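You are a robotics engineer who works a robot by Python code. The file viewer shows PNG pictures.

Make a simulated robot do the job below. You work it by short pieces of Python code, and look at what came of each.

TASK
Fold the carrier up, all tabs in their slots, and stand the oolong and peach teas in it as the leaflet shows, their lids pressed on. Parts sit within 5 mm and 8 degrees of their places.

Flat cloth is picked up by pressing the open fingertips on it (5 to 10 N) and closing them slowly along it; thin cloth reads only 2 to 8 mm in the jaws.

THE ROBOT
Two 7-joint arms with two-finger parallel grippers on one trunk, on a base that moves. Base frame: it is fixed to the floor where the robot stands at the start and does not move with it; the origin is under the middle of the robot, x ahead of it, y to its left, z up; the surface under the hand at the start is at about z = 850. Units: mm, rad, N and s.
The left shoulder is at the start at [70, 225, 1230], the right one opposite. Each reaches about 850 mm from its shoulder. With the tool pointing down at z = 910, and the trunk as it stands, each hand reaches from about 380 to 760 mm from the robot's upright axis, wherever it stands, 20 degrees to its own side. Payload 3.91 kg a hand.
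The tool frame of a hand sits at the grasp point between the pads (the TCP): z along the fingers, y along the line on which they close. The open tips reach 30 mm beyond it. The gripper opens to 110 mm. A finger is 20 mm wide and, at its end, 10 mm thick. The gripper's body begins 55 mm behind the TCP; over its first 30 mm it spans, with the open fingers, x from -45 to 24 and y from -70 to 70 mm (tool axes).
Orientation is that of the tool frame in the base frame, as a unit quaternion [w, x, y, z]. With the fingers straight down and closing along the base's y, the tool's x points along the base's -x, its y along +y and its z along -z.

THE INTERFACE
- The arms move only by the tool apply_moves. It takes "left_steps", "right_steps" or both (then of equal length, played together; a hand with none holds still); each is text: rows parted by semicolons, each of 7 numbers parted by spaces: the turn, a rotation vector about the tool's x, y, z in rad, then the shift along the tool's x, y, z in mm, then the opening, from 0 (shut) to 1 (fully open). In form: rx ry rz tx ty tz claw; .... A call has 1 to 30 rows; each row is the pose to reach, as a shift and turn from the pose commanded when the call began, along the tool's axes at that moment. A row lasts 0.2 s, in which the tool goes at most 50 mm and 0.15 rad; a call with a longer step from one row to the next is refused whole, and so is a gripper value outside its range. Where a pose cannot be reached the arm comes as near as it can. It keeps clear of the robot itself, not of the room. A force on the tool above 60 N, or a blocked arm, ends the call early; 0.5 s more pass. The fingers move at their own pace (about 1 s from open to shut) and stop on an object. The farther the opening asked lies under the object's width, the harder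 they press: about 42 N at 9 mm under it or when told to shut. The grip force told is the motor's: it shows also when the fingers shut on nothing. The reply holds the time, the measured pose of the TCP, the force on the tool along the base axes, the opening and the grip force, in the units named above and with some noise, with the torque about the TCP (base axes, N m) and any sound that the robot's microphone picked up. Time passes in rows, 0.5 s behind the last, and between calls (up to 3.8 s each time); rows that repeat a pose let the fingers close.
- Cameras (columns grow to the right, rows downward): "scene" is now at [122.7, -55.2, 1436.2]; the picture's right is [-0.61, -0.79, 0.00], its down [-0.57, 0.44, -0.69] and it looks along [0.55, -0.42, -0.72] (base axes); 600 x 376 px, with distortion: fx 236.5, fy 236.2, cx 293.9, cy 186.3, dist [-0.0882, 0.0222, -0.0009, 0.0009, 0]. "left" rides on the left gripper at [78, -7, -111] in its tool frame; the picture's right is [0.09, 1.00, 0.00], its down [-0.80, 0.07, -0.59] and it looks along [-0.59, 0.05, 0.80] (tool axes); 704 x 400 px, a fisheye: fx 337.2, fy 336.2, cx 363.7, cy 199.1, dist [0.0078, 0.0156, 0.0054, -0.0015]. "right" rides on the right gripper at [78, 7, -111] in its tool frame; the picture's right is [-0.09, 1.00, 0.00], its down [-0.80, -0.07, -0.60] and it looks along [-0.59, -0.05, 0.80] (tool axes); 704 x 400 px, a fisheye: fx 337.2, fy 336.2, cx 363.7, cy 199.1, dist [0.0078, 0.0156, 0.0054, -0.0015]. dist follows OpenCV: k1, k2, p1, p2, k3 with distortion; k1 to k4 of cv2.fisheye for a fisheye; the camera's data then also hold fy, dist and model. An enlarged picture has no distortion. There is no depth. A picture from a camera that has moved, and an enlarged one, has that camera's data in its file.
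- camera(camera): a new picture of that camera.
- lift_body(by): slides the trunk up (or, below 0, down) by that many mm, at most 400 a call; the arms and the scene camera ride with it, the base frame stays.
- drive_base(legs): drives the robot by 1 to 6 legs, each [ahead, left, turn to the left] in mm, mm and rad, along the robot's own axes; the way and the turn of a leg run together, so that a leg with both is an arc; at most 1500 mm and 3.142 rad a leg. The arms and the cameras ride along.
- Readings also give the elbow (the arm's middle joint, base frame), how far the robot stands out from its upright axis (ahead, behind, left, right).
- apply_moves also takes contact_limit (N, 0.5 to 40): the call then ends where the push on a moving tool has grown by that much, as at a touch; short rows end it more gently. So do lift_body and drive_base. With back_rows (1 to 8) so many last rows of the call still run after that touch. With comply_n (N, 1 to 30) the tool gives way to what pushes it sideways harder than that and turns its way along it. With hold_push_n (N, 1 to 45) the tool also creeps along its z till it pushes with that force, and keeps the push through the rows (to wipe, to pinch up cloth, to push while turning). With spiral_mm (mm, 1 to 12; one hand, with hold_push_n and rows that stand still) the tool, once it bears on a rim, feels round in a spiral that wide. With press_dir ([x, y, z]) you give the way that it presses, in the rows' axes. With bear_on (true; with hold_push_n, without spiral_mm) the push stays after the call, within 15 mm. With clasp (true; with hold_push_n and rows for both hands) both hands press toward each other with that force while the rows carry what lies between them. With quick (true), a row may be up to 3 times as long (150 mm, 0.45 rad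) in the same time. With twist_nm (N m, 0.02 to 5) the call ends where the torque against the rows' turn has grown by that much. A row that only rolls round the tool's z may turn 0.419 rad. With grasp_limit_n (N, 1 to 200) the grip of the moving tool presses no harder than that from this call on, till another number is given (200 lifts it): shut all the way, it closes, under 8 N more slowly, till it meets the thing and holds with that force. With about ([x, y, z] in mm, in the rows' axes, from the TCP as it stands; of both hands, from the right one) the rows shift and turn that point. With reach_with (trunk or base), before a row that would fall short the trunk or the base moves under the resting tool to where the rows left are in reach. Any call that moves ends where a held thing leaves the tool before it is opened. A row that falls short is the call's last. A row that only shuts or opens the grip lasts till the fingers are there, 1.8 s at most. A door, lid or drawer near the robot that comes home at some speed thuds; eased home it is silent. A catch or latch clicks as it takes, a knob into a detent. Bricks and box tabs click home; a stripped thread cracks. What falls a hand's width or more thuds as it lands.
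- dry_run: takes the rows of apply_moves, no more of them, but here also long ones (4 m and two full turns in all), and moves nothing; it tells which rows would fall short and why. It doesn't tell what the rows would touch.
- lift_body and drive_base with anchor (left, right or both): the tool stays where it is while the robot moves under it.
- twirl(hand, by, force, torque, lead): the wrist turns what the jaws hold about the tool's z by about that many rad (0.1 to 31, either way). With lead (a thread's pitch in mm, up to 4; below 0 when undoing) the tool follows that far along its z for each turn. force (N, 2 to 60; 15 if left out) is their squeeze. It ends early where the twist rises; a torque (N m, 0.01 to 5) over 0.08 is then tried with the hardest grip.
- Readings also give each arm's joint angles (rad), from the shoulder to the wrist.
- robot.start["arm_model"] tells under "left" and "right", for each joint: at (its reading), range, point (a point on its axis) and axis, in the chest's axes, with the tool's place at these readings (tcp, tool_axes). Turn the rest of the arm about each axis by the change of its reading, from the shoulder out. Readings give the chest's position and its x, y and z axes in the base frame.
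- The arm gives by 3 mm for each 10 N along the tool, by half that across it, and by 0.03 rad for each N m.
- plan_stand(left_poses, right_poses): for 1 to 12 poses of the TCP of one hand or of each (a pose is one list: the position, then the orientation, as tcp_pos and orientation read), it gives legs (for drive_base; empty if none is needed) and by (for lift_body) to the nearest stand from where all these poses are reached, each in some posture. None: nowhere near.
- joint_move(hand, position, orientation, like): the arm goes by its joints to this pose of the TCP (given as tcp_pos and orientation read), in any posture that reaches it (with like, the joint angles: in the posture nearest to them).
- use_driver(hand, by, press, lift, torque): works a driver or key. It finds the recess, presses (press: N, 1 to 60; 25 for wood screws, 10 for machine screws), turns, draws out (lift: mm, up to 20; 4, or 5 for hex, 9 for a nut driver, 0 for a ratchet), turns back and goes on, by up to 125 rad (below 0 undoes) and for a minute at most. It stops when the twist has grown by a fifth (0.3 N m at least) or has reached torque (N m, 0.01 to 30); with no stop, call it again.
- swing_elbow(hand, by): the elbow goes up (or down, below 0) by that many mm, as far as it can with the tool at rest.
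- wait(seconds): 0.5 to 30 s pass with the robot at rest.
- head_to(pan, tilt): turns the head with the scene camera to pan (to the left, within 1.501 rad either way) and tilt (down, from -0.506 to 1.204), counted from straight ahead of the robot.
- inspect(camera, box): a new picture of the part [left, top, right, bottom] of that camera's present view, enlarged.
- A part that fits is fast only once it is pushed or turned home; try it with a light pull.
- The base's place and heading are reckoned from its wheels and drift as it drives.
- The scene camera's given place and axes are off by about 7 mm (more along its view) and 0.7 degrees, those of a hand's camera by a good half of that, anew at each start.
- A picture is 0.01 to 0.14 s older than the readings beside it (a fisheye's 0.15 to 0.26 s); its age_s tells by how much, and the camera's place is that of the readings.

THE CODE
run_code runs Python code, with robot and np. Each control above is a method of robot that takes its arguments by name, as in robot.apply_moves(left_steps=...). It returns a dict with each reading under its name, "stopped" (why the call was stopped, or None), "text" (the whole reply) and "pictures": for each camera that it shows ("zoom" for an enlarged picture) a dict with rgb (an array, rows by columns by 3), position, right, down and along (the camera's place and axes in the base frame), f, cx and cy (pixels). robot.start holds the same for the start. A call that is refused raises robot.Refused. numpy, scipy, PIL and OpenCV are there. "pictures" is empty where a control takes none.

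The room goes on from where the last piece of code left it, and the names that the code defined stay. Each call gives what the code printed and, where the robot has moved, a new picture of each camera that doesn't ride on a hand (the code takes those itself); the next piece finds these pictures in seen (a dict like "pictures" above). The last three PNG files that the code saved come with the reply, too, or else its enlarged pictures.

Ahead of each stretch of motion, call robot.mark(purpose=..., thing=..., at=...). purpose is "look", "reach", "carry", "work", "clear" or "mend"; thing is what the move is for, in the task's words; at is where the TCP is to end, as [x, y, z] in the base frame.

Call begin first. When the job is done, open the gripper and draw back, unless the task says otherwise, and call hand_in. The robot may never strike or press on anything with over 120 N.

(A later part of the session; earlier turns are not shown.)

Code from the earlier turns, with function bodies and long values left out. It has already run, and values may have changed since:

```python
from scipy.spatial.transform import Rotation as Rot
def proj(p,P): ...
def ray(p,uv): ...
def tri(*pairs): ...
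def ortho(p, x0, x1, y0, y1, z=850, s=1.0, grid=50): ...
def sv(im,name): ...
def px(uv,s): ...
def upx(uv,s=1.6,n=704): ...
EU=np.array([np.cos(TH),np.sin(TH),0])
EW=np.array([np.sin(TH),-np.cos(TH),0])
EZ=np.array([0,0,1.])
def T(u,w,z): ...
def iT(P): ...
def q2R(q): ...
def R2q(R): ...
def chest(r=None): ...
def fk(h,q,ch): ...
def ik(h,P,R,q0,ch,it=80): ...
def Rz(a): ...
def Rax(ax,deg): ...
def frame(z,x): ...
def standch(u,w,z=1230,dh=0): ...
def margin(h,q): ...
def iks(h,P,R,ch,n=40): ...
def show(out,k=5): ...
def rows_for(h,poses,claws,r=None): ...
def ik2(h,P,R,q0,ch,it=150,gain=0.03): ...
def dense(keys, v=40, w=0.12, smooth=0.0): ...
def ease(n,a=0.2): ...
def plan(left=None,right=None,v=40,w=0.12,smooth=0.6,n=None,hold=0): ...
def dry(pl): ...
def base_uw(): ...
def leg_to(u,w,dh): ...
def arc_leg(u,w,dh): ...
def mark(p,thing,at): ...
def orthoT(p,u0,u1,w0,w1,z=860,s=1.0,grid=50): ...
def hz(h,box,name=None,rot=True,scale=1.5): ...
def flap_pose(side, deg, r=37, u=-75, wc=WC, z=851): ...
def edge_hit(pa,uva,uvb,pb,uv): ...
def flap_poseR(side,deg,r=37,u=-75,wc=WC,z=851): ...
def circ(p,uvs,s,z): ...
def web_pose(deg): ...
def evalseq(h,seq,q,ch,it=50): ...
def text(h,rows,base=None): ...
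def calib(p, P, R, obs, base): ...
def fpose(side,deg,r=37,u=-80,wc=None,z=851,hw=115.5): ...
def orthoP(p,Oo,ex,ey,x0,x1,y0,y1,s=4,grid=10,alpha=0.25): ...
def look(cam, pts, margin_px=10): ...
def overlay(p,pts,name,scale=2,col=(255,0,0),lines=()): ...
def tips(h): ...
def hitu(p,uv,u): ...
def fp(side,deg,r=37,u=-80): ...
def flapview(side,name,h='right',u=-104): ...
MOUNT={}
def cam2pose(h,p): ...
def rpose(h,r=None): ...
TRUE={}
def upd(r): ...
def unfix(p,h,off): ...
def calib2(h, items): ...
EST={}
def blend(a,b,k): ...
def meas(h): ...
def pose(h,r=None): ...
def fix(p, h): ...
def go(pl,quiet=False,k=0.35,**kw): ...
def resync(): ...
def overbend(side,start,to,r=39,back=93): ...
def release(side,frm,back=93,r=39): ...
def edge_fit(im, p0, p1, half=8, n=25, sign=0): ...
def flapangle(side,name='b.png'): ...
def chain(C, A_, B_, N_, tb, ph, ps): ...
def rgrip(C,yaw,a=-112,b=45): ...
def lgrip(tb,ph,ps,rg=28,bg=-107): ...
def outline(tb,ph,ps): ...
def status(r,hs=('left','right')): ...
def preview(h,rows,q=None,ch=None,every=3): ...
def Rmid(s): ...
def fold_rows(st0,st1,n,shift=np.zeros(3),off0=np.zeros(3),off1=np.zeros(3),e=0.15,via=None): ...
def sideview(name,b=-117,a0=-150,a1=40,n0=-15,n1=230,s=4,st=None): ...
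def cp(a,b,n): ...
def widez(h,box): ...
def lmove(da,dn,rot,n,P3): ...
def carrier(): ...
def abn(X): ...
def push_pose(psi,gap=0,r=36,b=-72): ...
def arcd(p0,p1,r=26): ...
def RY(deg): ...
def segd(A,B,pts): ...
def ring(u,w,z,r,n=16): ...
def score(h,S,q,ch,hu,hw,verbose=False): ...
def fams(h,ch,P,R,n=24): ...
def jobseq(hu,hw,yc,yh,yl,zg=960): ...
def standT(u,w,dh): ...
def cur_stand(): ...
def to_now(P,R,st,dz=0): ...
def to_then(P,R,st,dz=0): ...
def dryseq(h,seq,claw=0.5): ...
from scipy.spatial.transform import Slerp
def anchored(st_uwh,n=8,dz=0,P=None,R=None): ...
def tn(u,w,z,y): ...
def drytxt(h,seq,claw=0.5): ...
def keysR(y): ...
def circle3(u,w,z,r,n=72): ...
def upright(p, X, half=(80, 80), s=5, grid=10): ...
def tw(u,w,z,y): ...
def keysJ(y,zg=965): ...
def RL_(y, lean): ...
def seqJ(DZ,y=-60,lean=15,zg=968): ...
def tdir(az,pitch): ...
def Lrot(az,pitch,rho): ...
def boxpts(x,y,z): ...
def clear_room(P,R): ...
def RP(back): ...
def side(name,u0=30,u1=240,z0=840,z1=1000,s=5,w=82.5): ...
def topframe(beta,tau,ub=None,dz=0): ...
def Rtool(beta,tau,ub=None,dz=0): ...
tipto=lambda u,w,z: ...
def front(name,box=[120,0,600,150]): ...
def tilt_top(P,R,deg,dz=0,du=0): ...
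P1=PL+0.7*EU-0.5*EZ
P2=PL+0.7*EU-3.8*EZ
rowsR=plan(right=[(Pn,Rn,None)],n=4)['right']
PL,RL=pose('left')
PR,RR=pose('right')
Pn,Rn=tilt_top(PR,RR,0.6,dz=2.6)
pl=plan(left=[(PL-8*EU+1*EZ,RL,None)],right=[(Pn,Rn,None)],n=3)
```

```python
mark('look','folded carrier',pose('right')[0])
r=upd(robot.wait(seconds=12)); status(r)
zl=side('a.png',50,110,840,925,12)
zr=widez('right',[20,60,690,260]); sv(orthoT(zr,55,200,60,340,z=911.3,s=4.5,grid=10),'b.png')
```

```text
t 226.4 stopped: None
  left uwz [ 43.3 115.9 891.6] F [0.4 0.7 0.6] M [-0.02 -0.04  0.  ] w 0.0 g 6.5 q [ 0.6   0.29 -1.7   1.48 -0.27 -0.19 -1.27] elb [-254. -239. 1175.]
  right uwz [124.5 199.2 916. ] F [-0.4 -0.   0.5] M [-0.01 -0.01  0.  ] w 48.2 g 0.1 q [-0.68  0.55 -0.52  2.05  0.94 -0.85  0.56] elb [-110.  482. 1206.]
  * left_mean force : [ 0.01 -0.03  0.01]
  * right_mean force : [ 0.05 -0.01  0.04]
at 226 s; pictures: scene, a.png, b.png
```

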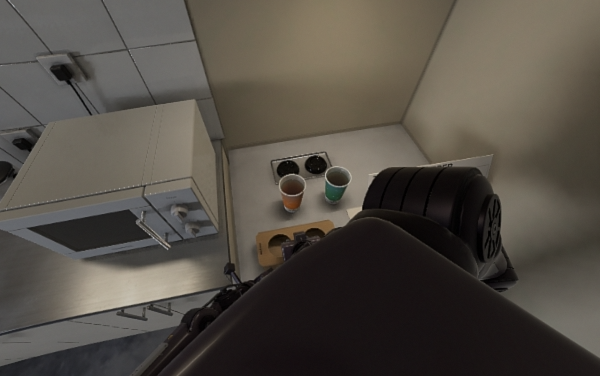

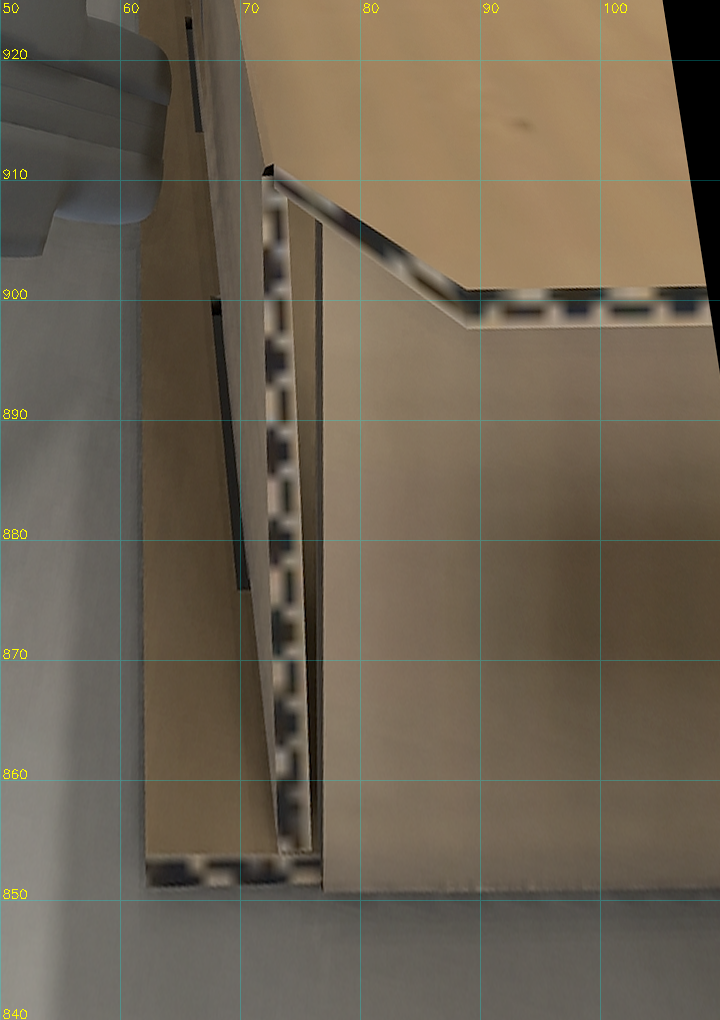

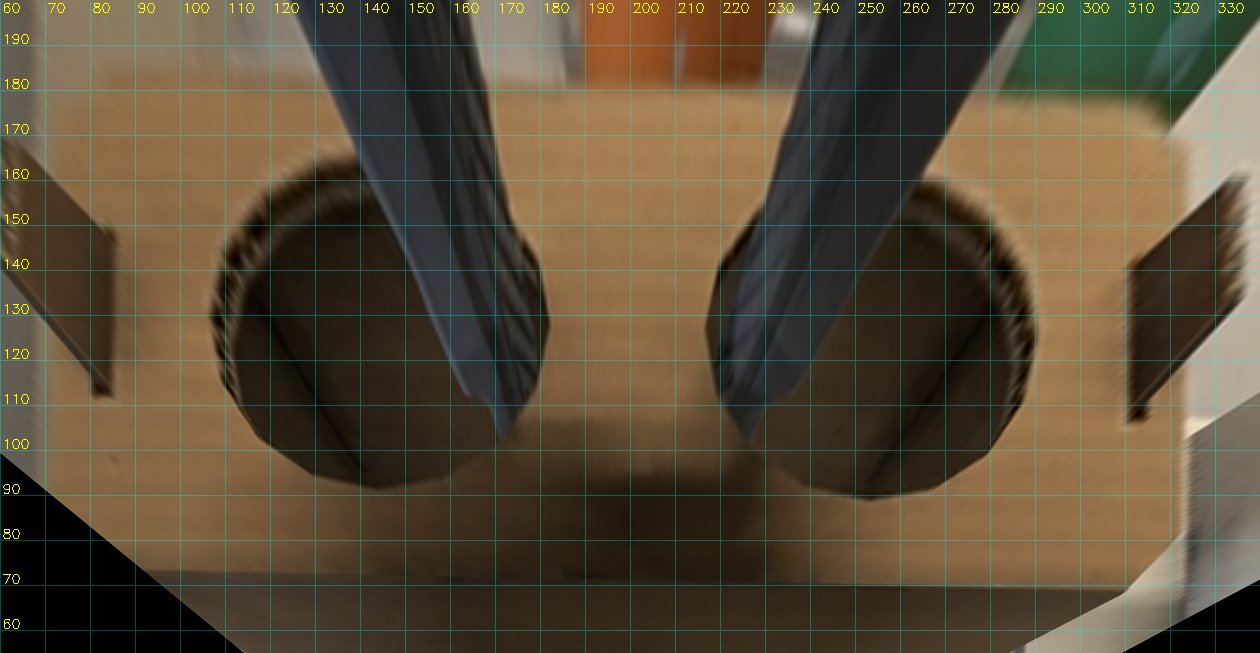

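```python
HL=np.array([128.5,144.5]); HR=np.array([126.5,253.5])
rawL=robot.camera(camera='left')['pictures']['left']
def camat(P,R):
    p=dict(rawL); Rc=R@MOUNT['left'][1]; p['position']=P+R@MOUNT['left'][0]; p['right'],p['down'],p['along']=Rc.T; return p
TG=np.vstack([circle3(*HL,1008,48,12),circle3(*HR,1008,48,12),circle3(*HL,912,38,8),circle3(*HR,912,38,8),[T(62,82,852),T(58,316,852)]])
def vis(P,R):
    uv=proj(camat(P,R),TG); x,y=uv.T
    m=np.minimum.reduce([x-20,680-x,y-5,225-y]); f=np.maximum(np.abs(x-362)-52,126-y); return np.minimum(m,f)
res=[]
for az in (25,32,40):
  for pit in (25,32,40):
    for rho in (0,15,30):
      for cam in [(-80,-70,1000),(-60,-90,1000),(-60,-40,1000)]:
        R=Lrot(az,pit,rho); P=T(*cam)-R@MOUNT['left'][0]; res.append((vis(P,R).min().round(),az,pit,rho,cam,iT(P).round(),min(clear_room(P,R).values())))
for x in sorted(res,key=lambda t:-t[0])[:12]: print(x)
```

```text
(np.float64(17.0), 32, 32, 15, (-60, -90, 1000), array([-27.,  22., 930.]), np.float64(85.0))
(np.float64(15.0), 40, 40, 0, (-60, -90, 1000), array([-42.,  27., 934.]), np.float64(87.0))
(np.float64(12.0), 32, 40, 15, (-60, -90, 1000), array([-36.,  16., 918.]), np.float64(87.0))
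(np.float64(5.0), 25, 40, 30, (-60, -90, 1000), array([-32.,   1., 903.]), np.float64(82.0))
(np.float64(5.0), 32, 40, 15, (-80, -70, 1000), array([-56.,  36., 918.]), np.float64(104.0))
(np.float64(-1.0), 25, 32, 15, (-80, -70, 1000), array([-34.,  37., 930.]), np.float64(96.0))
(np.float64(-1.0), 32, 32, 15, (-80, -70, 1000), array([-47.,  42., 930.]), np.float64(102.0))
(np.float64(-3.0), 25, 25, 30, (-80, -70, 1000), array([-31.,  31., 923.]), np.float64(92.0))
(np.float64(-3.0), 25, 32, 30, (-60, -90, 1000), array([-21.,   7., 913.]), np.float64(77.0))
(np.float64(-5.0), 40, 40, 0, (-80, -70, 1000), array([-62.,  47., 934.]), np.float64(103.0))
(np.float64(-6.0), 25, 32, 15, (-60, -40, 1000), array([-14.,  67., 930.]), np.float64(85.0))
(np.float64(-8.0), 25, 40, 15, (-80, -70, 1000), array([-43.,  32., 918.]), np.float64(99.0))
at 226 s; pictures: none, as the robot has not moved
```

```python
PL,RL=pose('left'); PR,RR=pose('right')
RLv=Lrot(32,32,15); PLv=T(-27,22,930)
RC1=RL_(-60,15); CO=T(296,216,983.7); Pg=CO+8*RC1[:,2]; Pab=Pg+54*EZ
sl=Slerp([0,1],Rot.from_matrix([RR,RC1]))
pl=plan(left=[(PL-25*RL[:,2]-15*EU,RL,None),(PLv,RLv,None)],right=[(PR-48*RR[:,2],RR,0.62),(T(125,202,1008),sl(0.45).as_matrix(),0.9),(T(195,207,1036),sl(0.85).as_matrix(),1.0),(Pab,RC1,1.0)],v=32,w=0.13,smooth=0.5,hold=1)
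for (P,R,c),(P2,R2,_) in zip(pl['right'],pl['left']): print(iT(P).round(),round(c,2),'tips',[iT(P+R@np.array([0,s*(c*55+12),30])).round() for s in (-1,1)],min(clear_room(P2,R2).values()))
r=dry(pl); preview('right',pl['right'])
```

```text
[119. 200. 923.] 0.47 tips [array([136., 238., 899.]), array([137., 162., 898.])] 18.0
[110. 199. 938.] 0.54 tips [array([126., 241., 913.]), array([127., 158., 913.])] 20.0
[101. 199. 957.] 0.63 tips [array([116., 247., 932.]), array([120., 153., 932.])] 23.0
[105. 200. 971.] 0.7 tips [array([113., 252., 945.]), array([129., 152., 947.])] 25.0
[112. 201. 984.] 0.77 tips [array([113., 257., 957.]), array([141., 151., 960.])] 31.0
[119. 201. 997.] 0.84 tips [array([111., 260., 969.]), array([155., 152., 973.])] 36.0
[ 130.  202. 1009.] 0.91 tips [array([113., 262., 979.]), array([172., 153., 984.])] 43.0
[ 148.  204. 1017.] 0.93 tips [array([122., 261., 987.]), array([195., 158., 992.])] 47.0
[ 168.  205. 1025.] 0.96 tips [array([133., 260., 995.]), array([ 220.,  163., 1000.])] 52.0
[ 188.  207. 1032.] 0.99 tips [array([ 146.,  257., 1002.]), array([ 245.,  169., 1006.])] 57.0
[ 214.  209. 1035.] 1.0 tips [array([ 167.,  256., 1005.]), array([ 273.,  175., 1007.])] 63.0
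[ 244.  212. 1033.] 1.0 tips [array([ 194.,  257., 1004.]), array([ 304.,  181., 1005.])] 71.0
[ 271.  215. 1032.] 1.0 tips [array([ 219.,  258., 1002.]), array([ 332.,  186., 1003.])] 79.0
[ 289.  217. 1030.] 1.0 tips [array([ 236.,  258., 1001.]), array([ 351.,  189., 1002.])] 83.0
[ 297.  218. 1030.] 1.0 tips [array([ 243.,  258., 1001.]), array([ 359.,  191., 1001.])] 85.0
[ 297.  218. 1030.] 1.0 tips [array([ 243.,  258., 1001.]), array([ 359.,  191., 1001.])] 85.0
dry(16 rows): right hand would fall short: row 7, 8, 9, 10, 11, 12, 13, 14, 15, 16 (row 7: the arm would meet the robot's body; short by 12.0 mm and 0.087 rad; another posture of the arm reaches the last pose; with reach_with the robot looks for a place from which the rows are in reach)
0 [119. 200. 923.] [-0.68  0.56 -0.53  2.07  0.96 -0.86  0.54] e0.0 elb [-110.  481. 1206.] j5 [ -58.  225. 1091.] j6 [  10.  197. 1079.]
3 [105. 200. 971.] [-0.68  0.44 -0.55  2.23  1.28 -0.94  0.24] e0.0 elb [-136.  463. 1195.] j5 [ -71.  191. 1137.] j6 [   4.  187. 1131.]
6 [ 130.  202. 1009.] [-0.49 -0.35 -0.12  2.28  1.47 -0.84 -0.51] e0.1 elb [-235.  257. 1163.] j5 [   9.  115. 1205.] j6 [  55.  169. 1180.]
9 [ 188.  207. 1032.] [ 0.22 -0.4   0.39  2.2   1.47 -0.52 -1.01] e179.7 elb [ -81.  136. 1152.] j5 [ 161.  135. 1303.] j6 [ 188.  199. 1275.]
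12 [ 271.  215. 1032.] [ 0.7  -0.4   0.94  1.88  1.47 -0.49 -0.94] e118.6 elb [  12.   76. 1212.] j5 [ 265.  179. 1297.] j6 [ 267.  235. 1248.]
15 [ 297.  218. 1030.] [ 0.81 -0.4   1.06  1.75  1.47 -0.46 -0.88] e74.5 elb [  30.   64. 1233.] j5 [ 290.  170. 1286.] j6 [ 289.  221. 1231.]
at 226 s; pictures: scene
```

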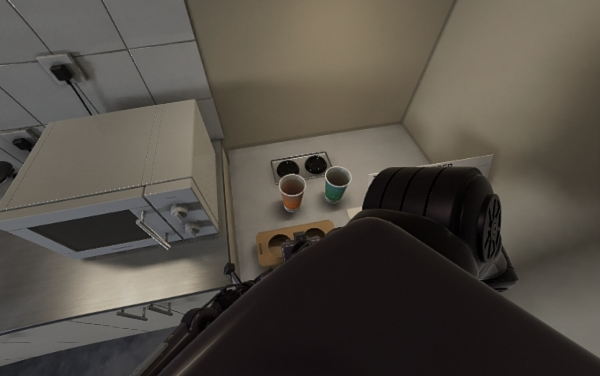

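```python
X0=T(127.5,199.5,910.5)
def outp(d,back): R=Rz(np.radians(-0.4))@RP(back); return X0-d*R[:,2],R
print(iT(PR),np.degrees(np.arcsin(RR[:,2]@EU)))
for lean in (12,8):
    keys=[outp(20,24)+(0.6,),outp(42,lean)+(0.66,),(T(150,201,1000),Rz(np.radians(-32))@RP(lean+2),0.9),(T(200,206,1036),RL_(-52,15),1.0),(Pab,RC1,1.0)]
    pl=plan(left=[(PL-25*RL[:,2]-15*EU,RL,None),(PLv,RLv,None)],right=keys,v=32,w=0.12,smooth=0.4,hold=1)
    r=dry(pl)
    if 'every row' in r['text']: break
for (P,R,c) in pl['right']: print(iT(P).round(),round(c,2),'tips',[iT(P+R@np.array([0,s*(c*55+12),30])).round() for s in (-1,1)])
preview('right',pl['right']);
```

```text
[124.01 199.71 916.43] 35.00697175621741
dry(18 rows): every row is in reach
[123. 200. 918.] 0.46 tips [array([139., 238., 894.]), array([140., 163., 893.])]
[122. 200. 922.] 0.52 tips [array([136., 240., 897.]), array([137., 159., 896.])]
[120. 199. 929.] 0.6 tips [array([132., 244., 902.]), array([132., 155., 902.])]
[119. 199. 941.] 0.63 tips [array([128., 246., 913.]), array([128., 153., 913.])]
[121. 200. 953.] 0.67 tips [array([125., 249., 924.]), array([128., 151., 924.])]
[127. 200. 964.] 0.72 tips [array([126., 252., 935.]), array([141., 150., 935.])]
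[133. 200. 974.] 0.77 tips [array([126., 255., 945.]), array([154., 149., 945.])]
[140. 200. 984.] 0.82 tips [array([125., 256., 955.]), array([168., 150., 955.])]
[147. 201. 995.] 0.87 tips [array([124., 257., 966.]), array([182., 152., 966.])]
[ 158.  202. 1006.] 0.92 tips [array([128., 257., 977.]), array([200., 155., 977.])]
[ 175.  203. 1018.] 0.95 tips [array([138., 256., 989.]), array([223., 161., 989.])]
[ 192.  205. 1030.] 0.98 tips [array([ 147.,  255., 1001.]), array([ 247.,  167., 1001.])]
[ 216.  208. 1035.] 1.0 tips [array([ 167.,  254., 1006.]), array([ 274.,  174., 1006.])]
[ 247.  212. 1033.] 1.0 tips [array([ 196.,  256., 1004.]), array([ 307.,  180., 1004.])]
[ 273.  215. 1031.] 1.0 tips [array([ 220.,  257., 1003.]), array([ 334.,  186., 1003.])]
[ 289.  217. 1030.] 1.0 tips [array([ 236.,  258., 1001.]), array([ 351.,  189., 1001.])]
[ 297.  218. 1030.] 1.0 tips [array([ 243.,  258., 1001.]), array([ 359.,  191., 1001.])]
[ 297.  218. 1030.] 1.0 tips [array([ 243.,  258., 1001.]), array([ 359.,  191., 1001.])]
0 [123. 200. 918.] [-0.68  0.56 -0.5   2.06  0.88 -0.9   0.59] e0.0 elb [-108.  483. 1207.] j5 [ -48.  229. 1089.] j6 [  19.  197. 1077.]
3 [119. 199. 941.] [-0.78  0.32 -0.06  2.2   0.16 -1.2   0.78] e0.0 elb [-174.  458. 1204.] j5 [   6.  248. 1133.] j6 [  62.  199. 1123.]
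6 [133. 200. 974.] [-0.69  0.21  0.03  2.25  0.13 -1.44  0.89] e0.0 elb [-180.  424. 1180.] j5 [  31.  232. 1158.] j6 [  92.  189. 1159.]
9 [ 158.  202. 1006.] [-0.56  0.33 -0.02  2.26  0.29 -1.65  1.17] e0.0 elb [-130.  430. 1169.] j5 [  59.  216. 1178.] j6 [ 121.  175. 1190.]
12 [ 216.  208. 1035.] [-0.34  0.36  0.03  2.15  0.34 -1.85  1.33] e0.0 elb [ -75.  402. 1149.] j5 [ 124.  201. 1194.] j6 [ 187.  169. 1218.]
15 [ 289.  217. 1030.] [-0.12  0.34  0.12  1.92  0.32 -1.85  1.29] e0.0 elb [ -30.  362. 1138.] j5 [ 198.  198. 1189.] j6 [ 264.  175. 1214.]
17 [ 297.  218. 1030.] [-0.1   0.34  0.13  1.89  0.31 -1.85  1.29] e0.0 elb [ -26.  358. 1137.] j5 [ 206.  198. 1188.] j6 [ 272.  175. 1214.]
at 226 s; pictures: scene
```

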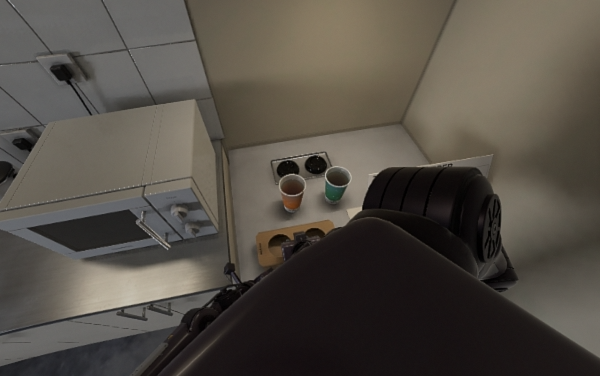

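```python
pl['right']=[(P,R,max(c,0.6)) for P,R,c in pl['right']]
mark('reach','peach tea (orange cup)',Pab)
r=go(pl,k=0.3)
def rtop(name,u0,u1,w0,w1,z,s=5,box=[100,0,620,260]):
    zr=look('right',[T(u,w,z) for u in (u0,u1) for w in (w0,w1)],2); sv(orthoT(zr,u0,u1,w0,w1,z=z,s=s,grid=10),name); return zr
pr=fix(robot.camera(camera='right')['pictures']['right'],'right'); sv(orthoT(pr,220,370,140,290,z=984.5,s=5,grid=10),'a.png')
overlay(pr,[],'b.png',1.6,lines=[circle3(296,216,984.5,44.5)])
zl=look('left',[T(u,w,z) for u in (60,190) for w in (70,330) for z in (850,1010)],5)
im,d=upright(zl,T(130,190,935),(140,100),s=4,grid=0); sv(im,'c.png')
```

```text
t 230.2 stopped: None
  left uwz [-27.   21.7 930.1] F [0.8 0.3 0.3] M [-0.04 -0.   -0.01] w 0.0 g 6.3 q [ 0.39  0.73 -1.68  1.86  0.21 -0.21 -1.36] elb [-388. -289. 1200.]
  right uwz [ 296.5  217.5 1030.4] F [-0.2  0.5  0.6] M [ 0.03 -0.01  0.  ] w 108.3 g 0.1 q [-0.12  0.36  0.1   1.91  0.38 -1.86  1.26] elb [ -24.  366. 1137.]
  est {'left': array([-26.9,  21.9, 930. ]), 'right': array([ 296.9,  217.7, 1030.1])}
at 230 s; pictures: scene, a.png, b.png, c.png
```

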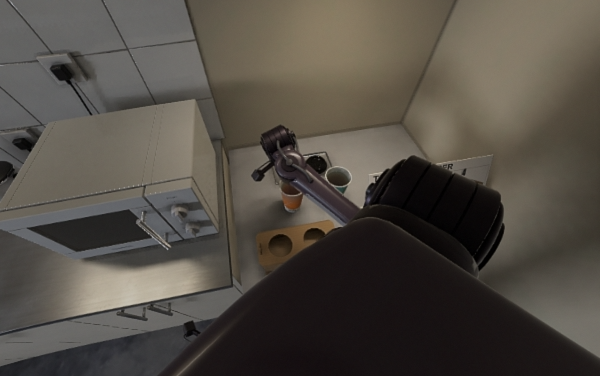

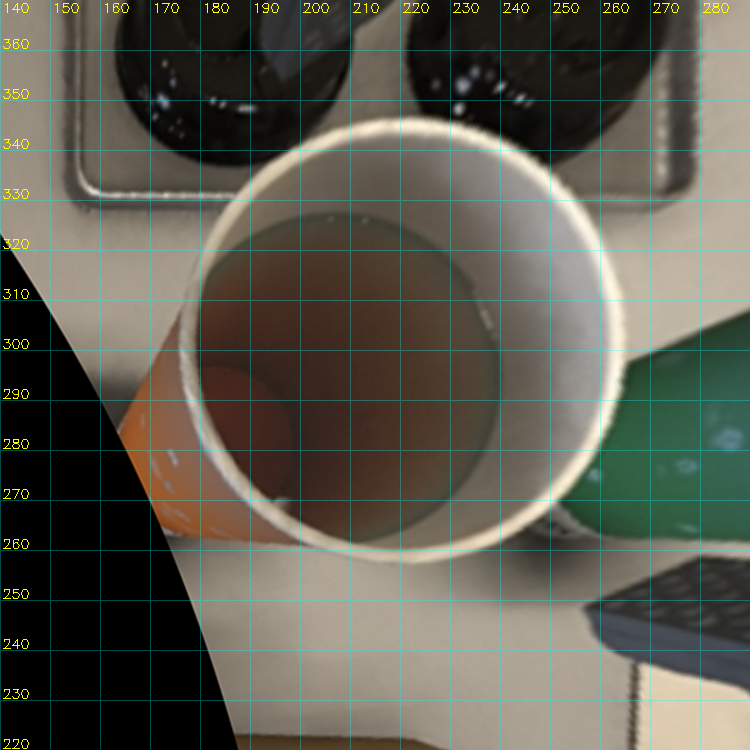

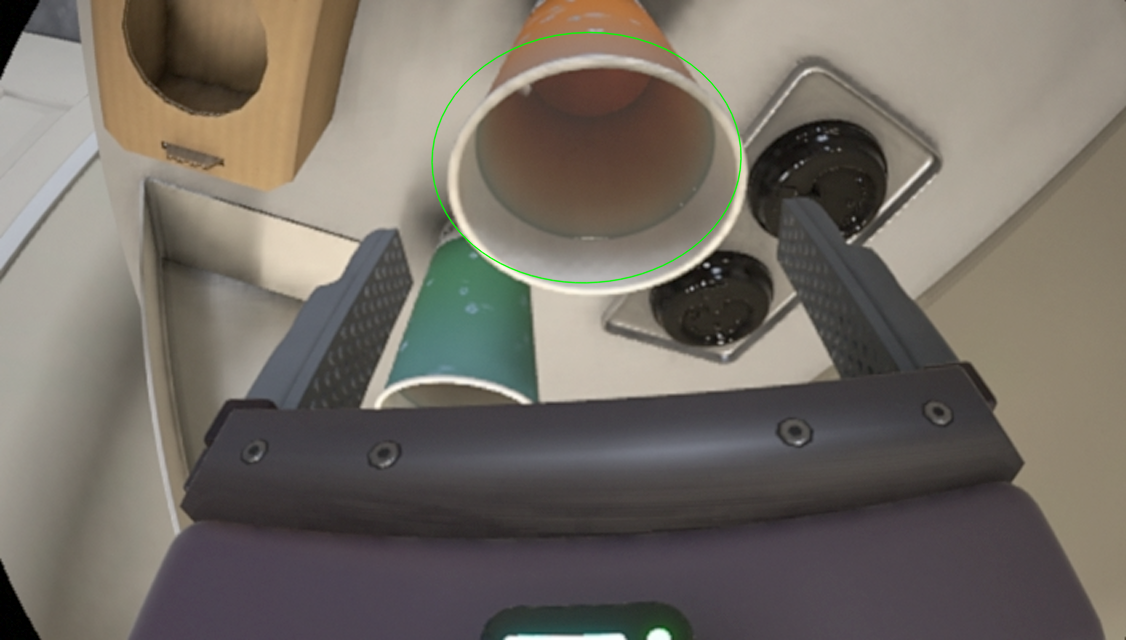

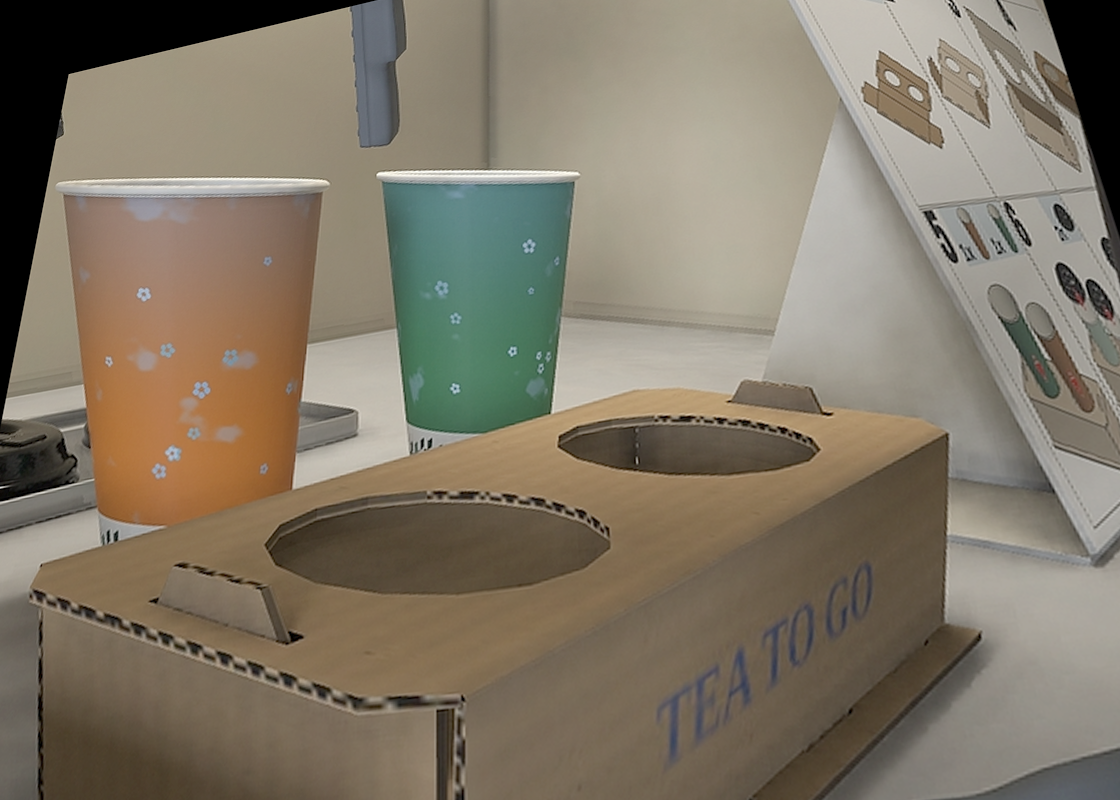

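```python
CO=T(302,220.5,983.7); Pg=CO+8*RC1[:,2]
PR,RR=pose('right')
mark('reach','peach tea (orange cup)',Pg)
pl=plan(right=[(Pg+42*EZ,RC1,1.0),(Pg,RC1,1.0)],v=16,smooth=0.3,hold=1)
r=go(pl,k=0.3)
pr=fix(robot.camera(camera='right')['pictures']['right'],'right'); overlay(pr,[],'a.png',1.6,lines=[circle3(302,220.5,984,44.5)])
```

```text
t 231.8 stopped: None
  right uwz [300.6 224.  976. ] F [ 0.1  0.4 -0.3] M [ 0.02 -0.03  0.01] w 108.3 g 0.1 q [-0.12  0.3   0.1   1.78  0.39 -1.7   1.23] elb [ -36.  355. 1132.]
  est {'right': array([302.5, 222.6, 976.1])}
at 232 s; pictures: scene, a.png
```

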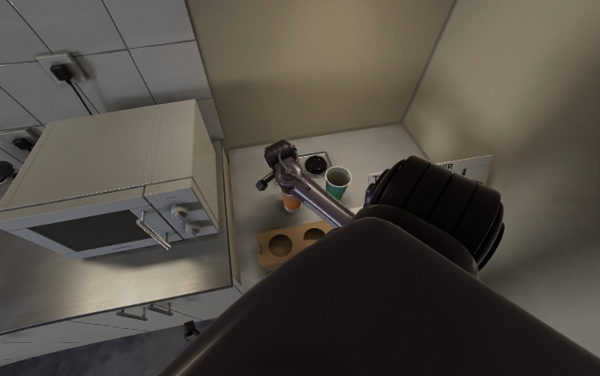

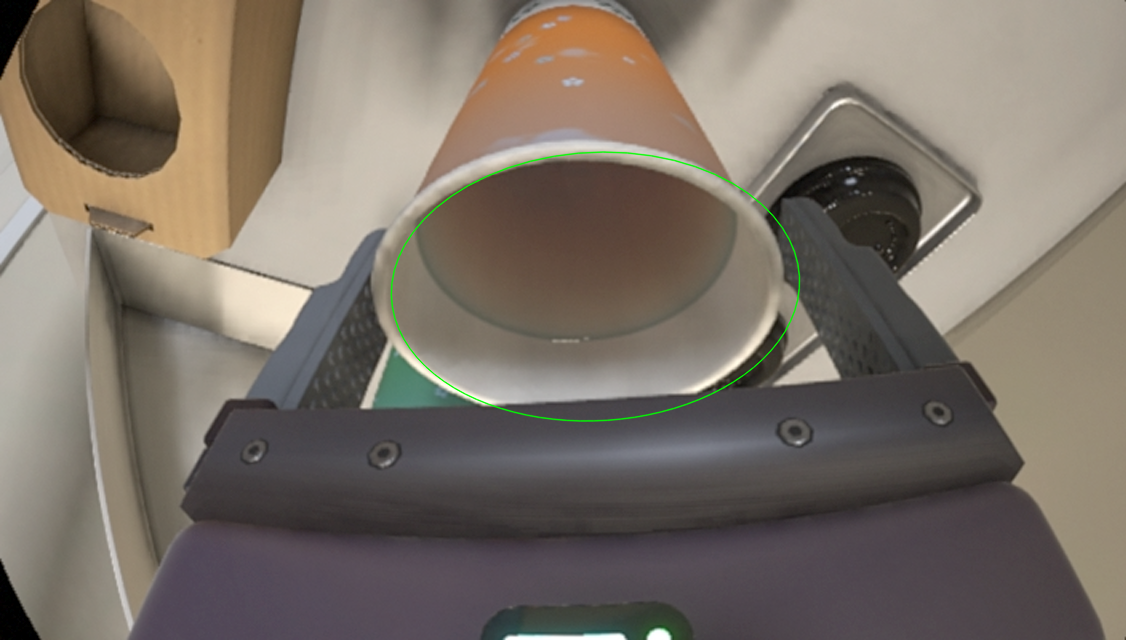

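```python
def tview(name,zplane,s=7,half=65,h='right',p=None):
    # level plane at zplane, axes = the tool's level x and y, origin where the tool's axis crosses it
    P,R=pose(h); X=P+R[:,2]*(zplane-P[2])/R[2,2]; y=R[:,1]-EZ*R[2,1]; y/=np.linalg.norm(y); x=np.cross(y,-EZ)
    p=p or fix(robot.camera(camera=h)['pictures'][h],h)
    sv(orthoP(p,X,y,x,-half,half,-half,half,s),name); return X,x,y
X,x_,y_=tview('a.png',984.0); print(iT(X),[x_@EU,x_@EW],[y_@EU,y_@EW])
print(iT(TRUE['right'][0]),np.degrees(Rot.from_matrix(TRUE['right'][1]@EST['right'][1].T).as_rotvec()))
zl=look('left',[T(u,w,z) for u in (230,370) for w in (160,280) for z in (900,1040)],5)
im,d=upright(zl,T(300,220,975),(85,60),s=6,grid=10); sv(im,'b.png'); print(d)
```

```text
[301.41 220.79 984.  ] [np.float64(-0.49960907443397684), np.float64(-0.8662509871528141)] [np.float64(0.8662509871528141), np.float64(-0.4996090744339769)]
[302.17 222.17 977.59] [ 0.01 -0.04 -0.01]
[-0.64  0.76]
at 232 s; pictures: a.png, b.png
```

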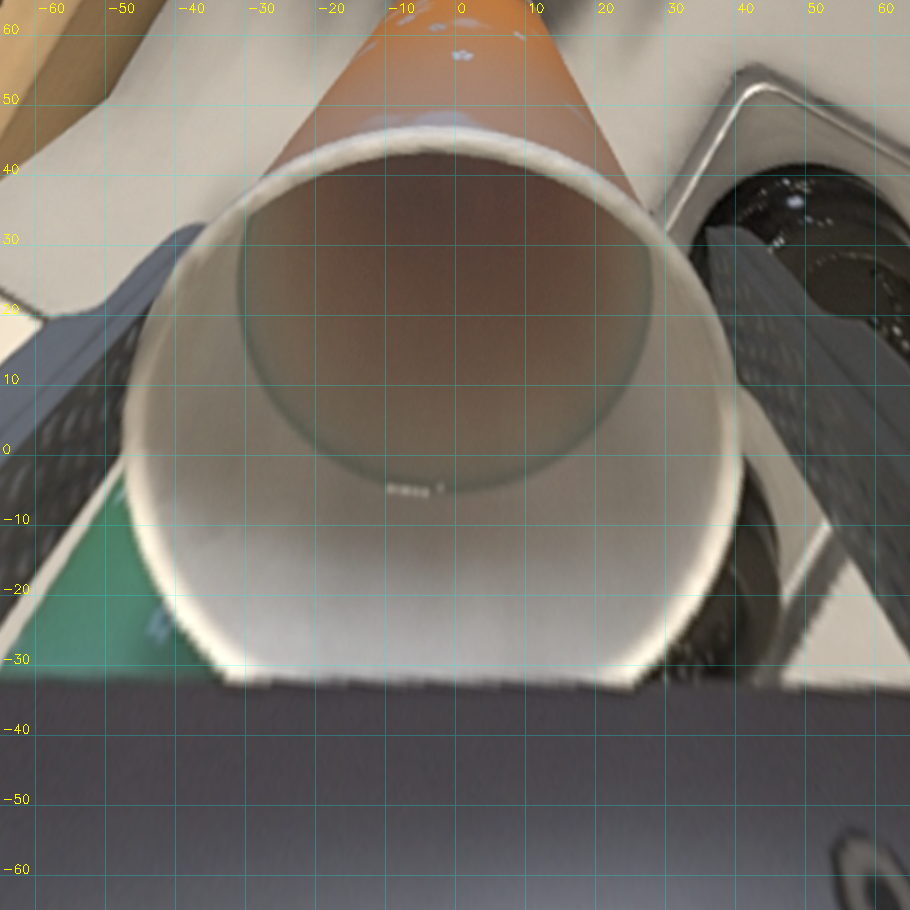

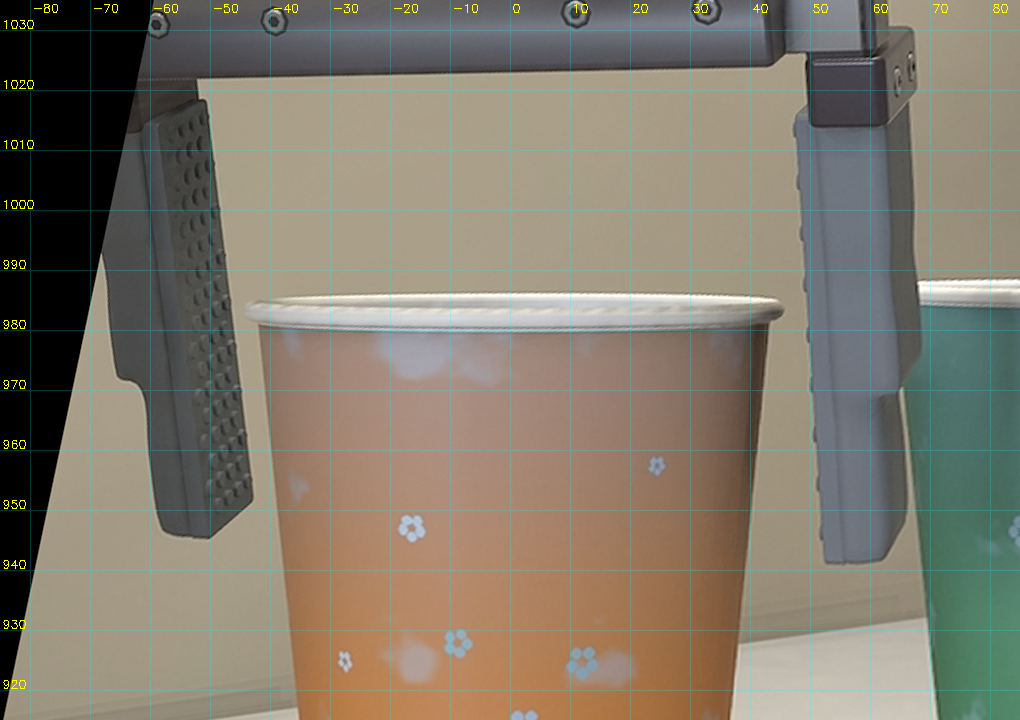

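```python
PR,RR=pose('right'); Pg=PR-3.2*y_+2.3*x_
mark('reach','peach tea (orange cup)',Pg)
r=go({'right':[(Pg,RR,0.96),(Pg,RR,0.0)]},k=0.2,grasp_limit_n=9)
X,x_,y_=tview('a.png',984.0); print(iT(X))
zl=look('left',[T(u,w,z) for u in (230,370) for w in (160,280) for z in (850,1040)],5)
im,d=upright(zl,T(297,220,945),(85,90),s=5,grid=10); sv(im,'b.png')
```

```text
t 234.6 stopped: None
  right uwz [298.1 223.1 976.1] F [ 0.3 -0.7  0.4] M [-0.02  0.07  0.02] w 82.1 g 10.5 q [-0.13  0.3   0.11  1.78  0.39 -1.7   1.23] elb [ -37.  355. 1136.]
  est {'right': array([298.5, 222.4, 976.3])}
[297.47 220.62 984.  ]
at 235 s; pictures: scene, a.png, b.png
```

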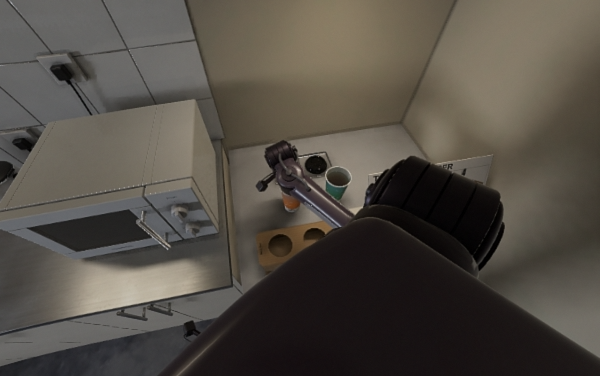

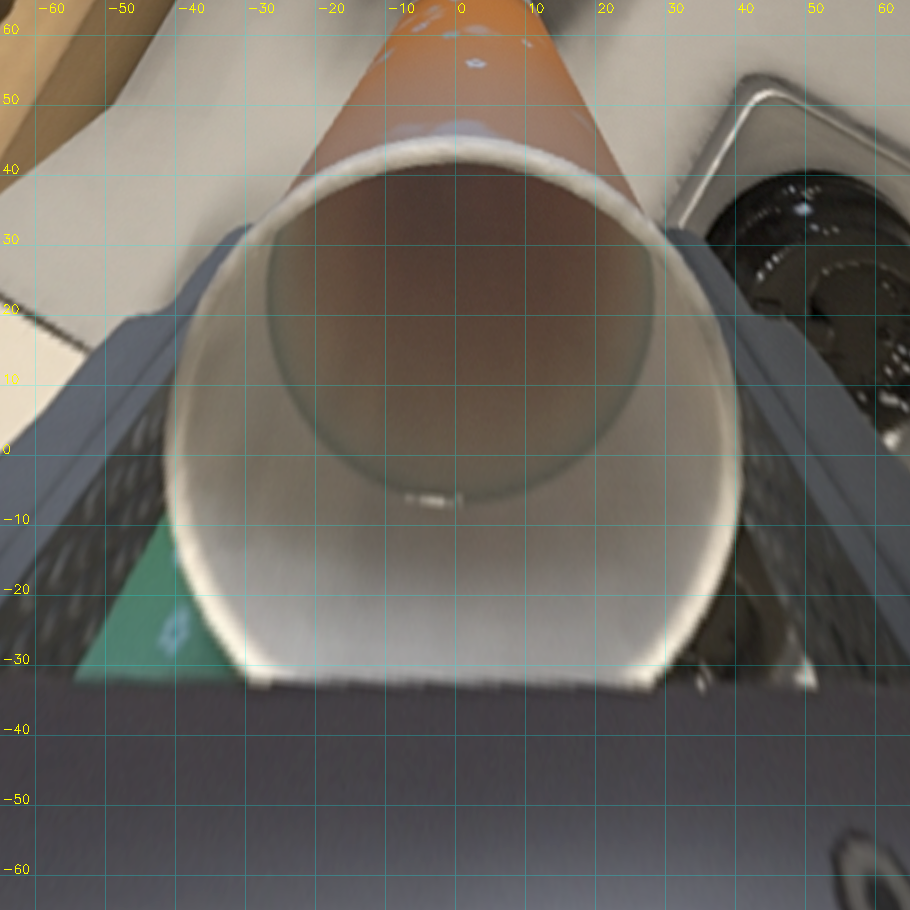

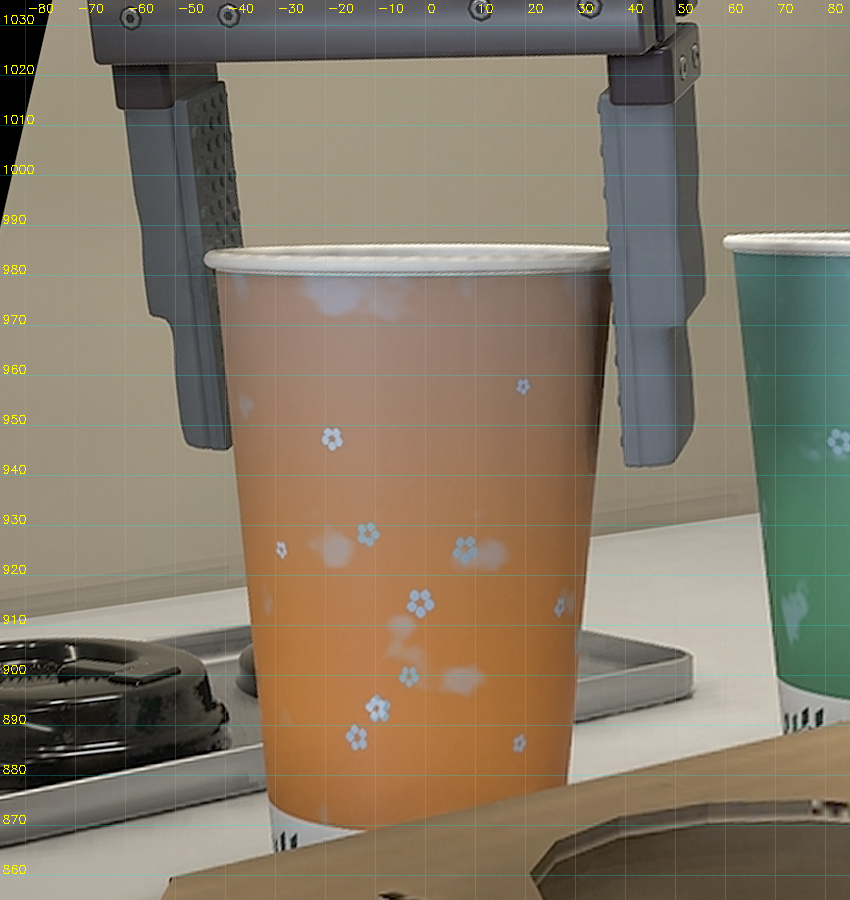

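```python
PR,RR=pose('right'); Pg=PR.copy(); Xg=X.copy()
mark('carry','peach tea (orange cup)',Pg+(T(*HR,0)-T(*iT(Xg)[:2],0))+2.5*EZ)
r=go(plan(right=[(PR+22*EZ,RR,None)],n=4,hold=2),k=0.2)
X,x_,y_=tview('a.png',984.0+22); print(iT(X))
zl=look('left',[T(u,w,z) for u in (230,370) for w in (160,280) for z in (850,1040)],5)
im,d=upright(zl,T(297,220,945+22),(85,90),s=5,grid=10); sv(im,'b.png')
```

```text
t 235.9 stopped: None
  right uwz [299.3 221.6 995.9] F [-0.7  0.1 -3.8] M [-0.02  0.02  0.01] w 81.4 g 7.3 q [-0.13  0.32  0.11  1.83  0.39 -1.76  1.23] elb [ -34.  359. 1137.]
  * left_mean force : [-0.04  0.06  0.18]
  * right_mean force : [-0.37  0.16 -3.48]
  est {'right': array([298.8, 222.2, 997.9])}
[ 297.71  220.35 1006.  ]
at 236 s; pictures: scene, a.png, b.png
```

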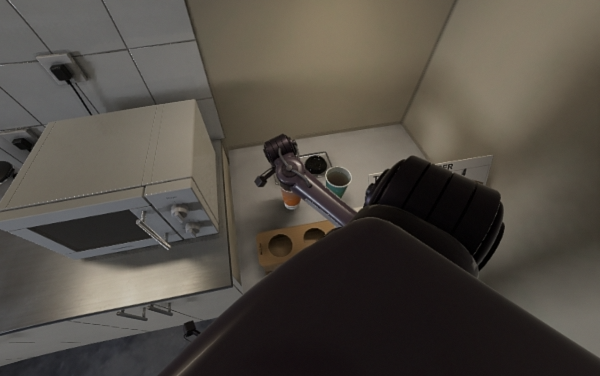

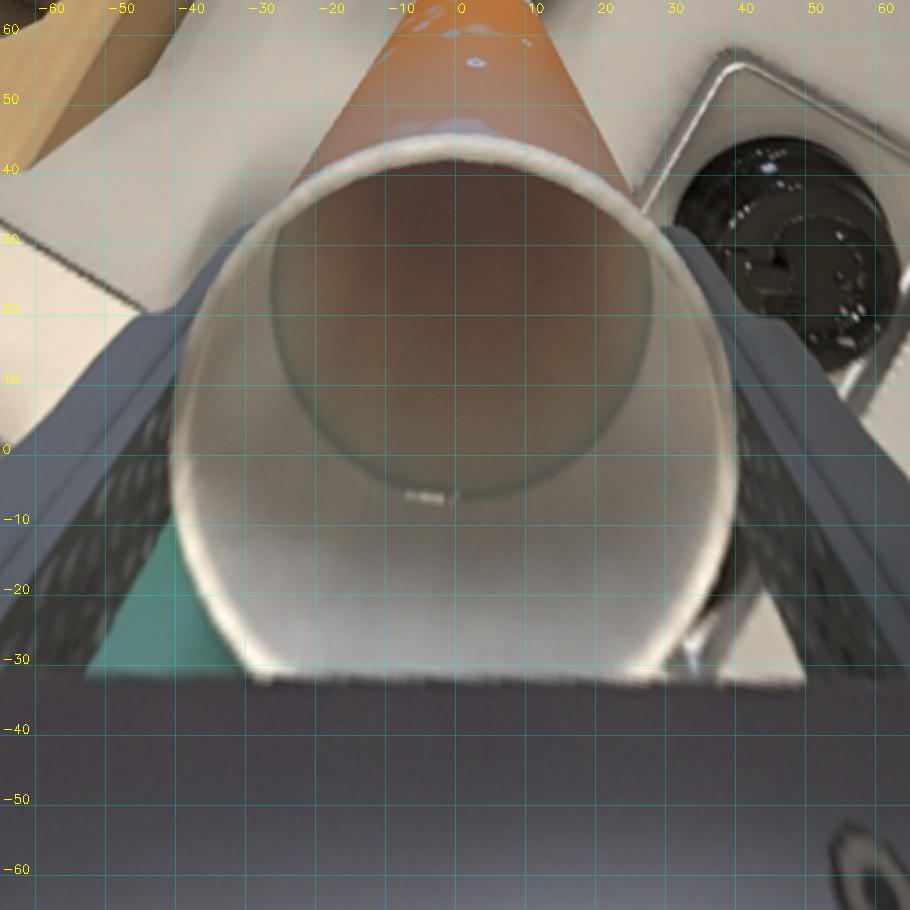

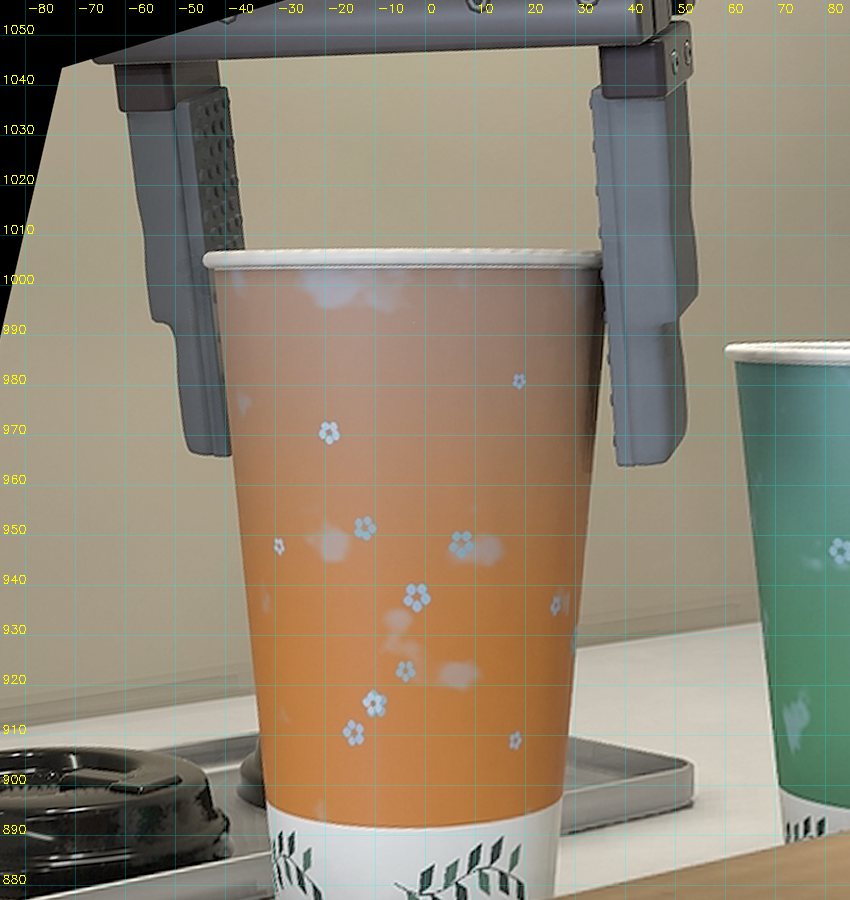

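```python
off=Pg-T(*iT(Xg)[:2],0); RR=RC1   # TCP from the cup's axis at table level
def cupP(u,w,lift): return T(u,w,0)+off+lift*EZ
pl=plan(right=[(cupP(292,222,60),RR,None),(cupP(255,229,80),RR,None),(cupP(150,249,80),RR,None),(cupP(*HR,70),RR,None)],v=24,smooth=0.7,hold=2)
for P,R,c in pl['right']: print((iT(P-off+T(0,0,0)*0)).round(),end=' ')
r=dry(pl)
if 'every row' in r['text']: r=go(pl,k=0.2)
```

```text
[296. 221.  29.] [292. 222.  46.] [281. 224.  63.] [263. 228.  74.] [241. 232.  79.] [218. 236.  80.] [196. 240.  80.] [173. 245.  80.] [150. 249.  77.] [133. 252.  73.] [126. 254.  70.] [126. 254.  70.] [126. 254.  70.] dry(13 rows): every row is in reach
t 238.6 stopped: None
  right uwz [ 126.8  255.7 1046.8] F [-0.6 -0.7 -4.7] M [ 0.02 -0.02  0.01] w 81.4 g 7.1 q [-0.74  0.39  0.07  2.45  0.43 -1.79  1.48] elb [-145.  469. 1204.]
  * left_mean force : [0.03 0.45 0.07]
  * right_mean force : [-0.15  0.11 -4.27]
  est {'right': array([ 127.5,  255.4, 1046.4])}
at 239 s; pictures: scene
```

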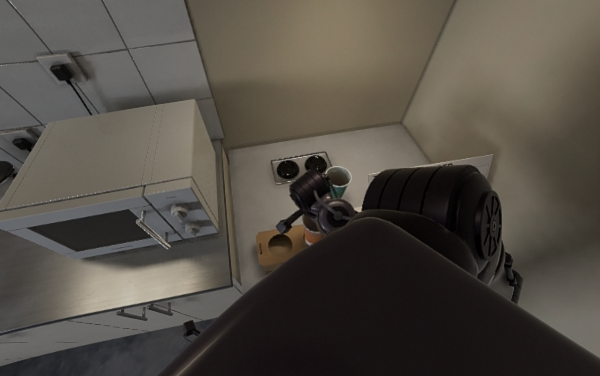

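```python
pr=fix(robot.camera(camera='right')['pictures']['right'],'right')
zr=look('right',list(circle3(*HR,911.5,55,8))+[T(*HR,1050)],3)
overlay(zr,[],'a.png',1.4,lines=[circle3(*HR,911.5,37.5),circle3(*HR,919.6,29.5)])
zl=look('left',[T(u,w,z) for u in (70,190) for w in (190,320) for z in (890,1080)],5)
im,d=upright(zl,T(*HR,985),(70,95),s=5.5,grid=10); sv(im,'b.png'); print(d)
sv(orthoT(zr,60,200,80,330,z=911.5,s=4.5,grid=10),'c.png')
```

```text
[-0.88  0.48]
at 239 s; pictures: a.png, b.png, c.png
```

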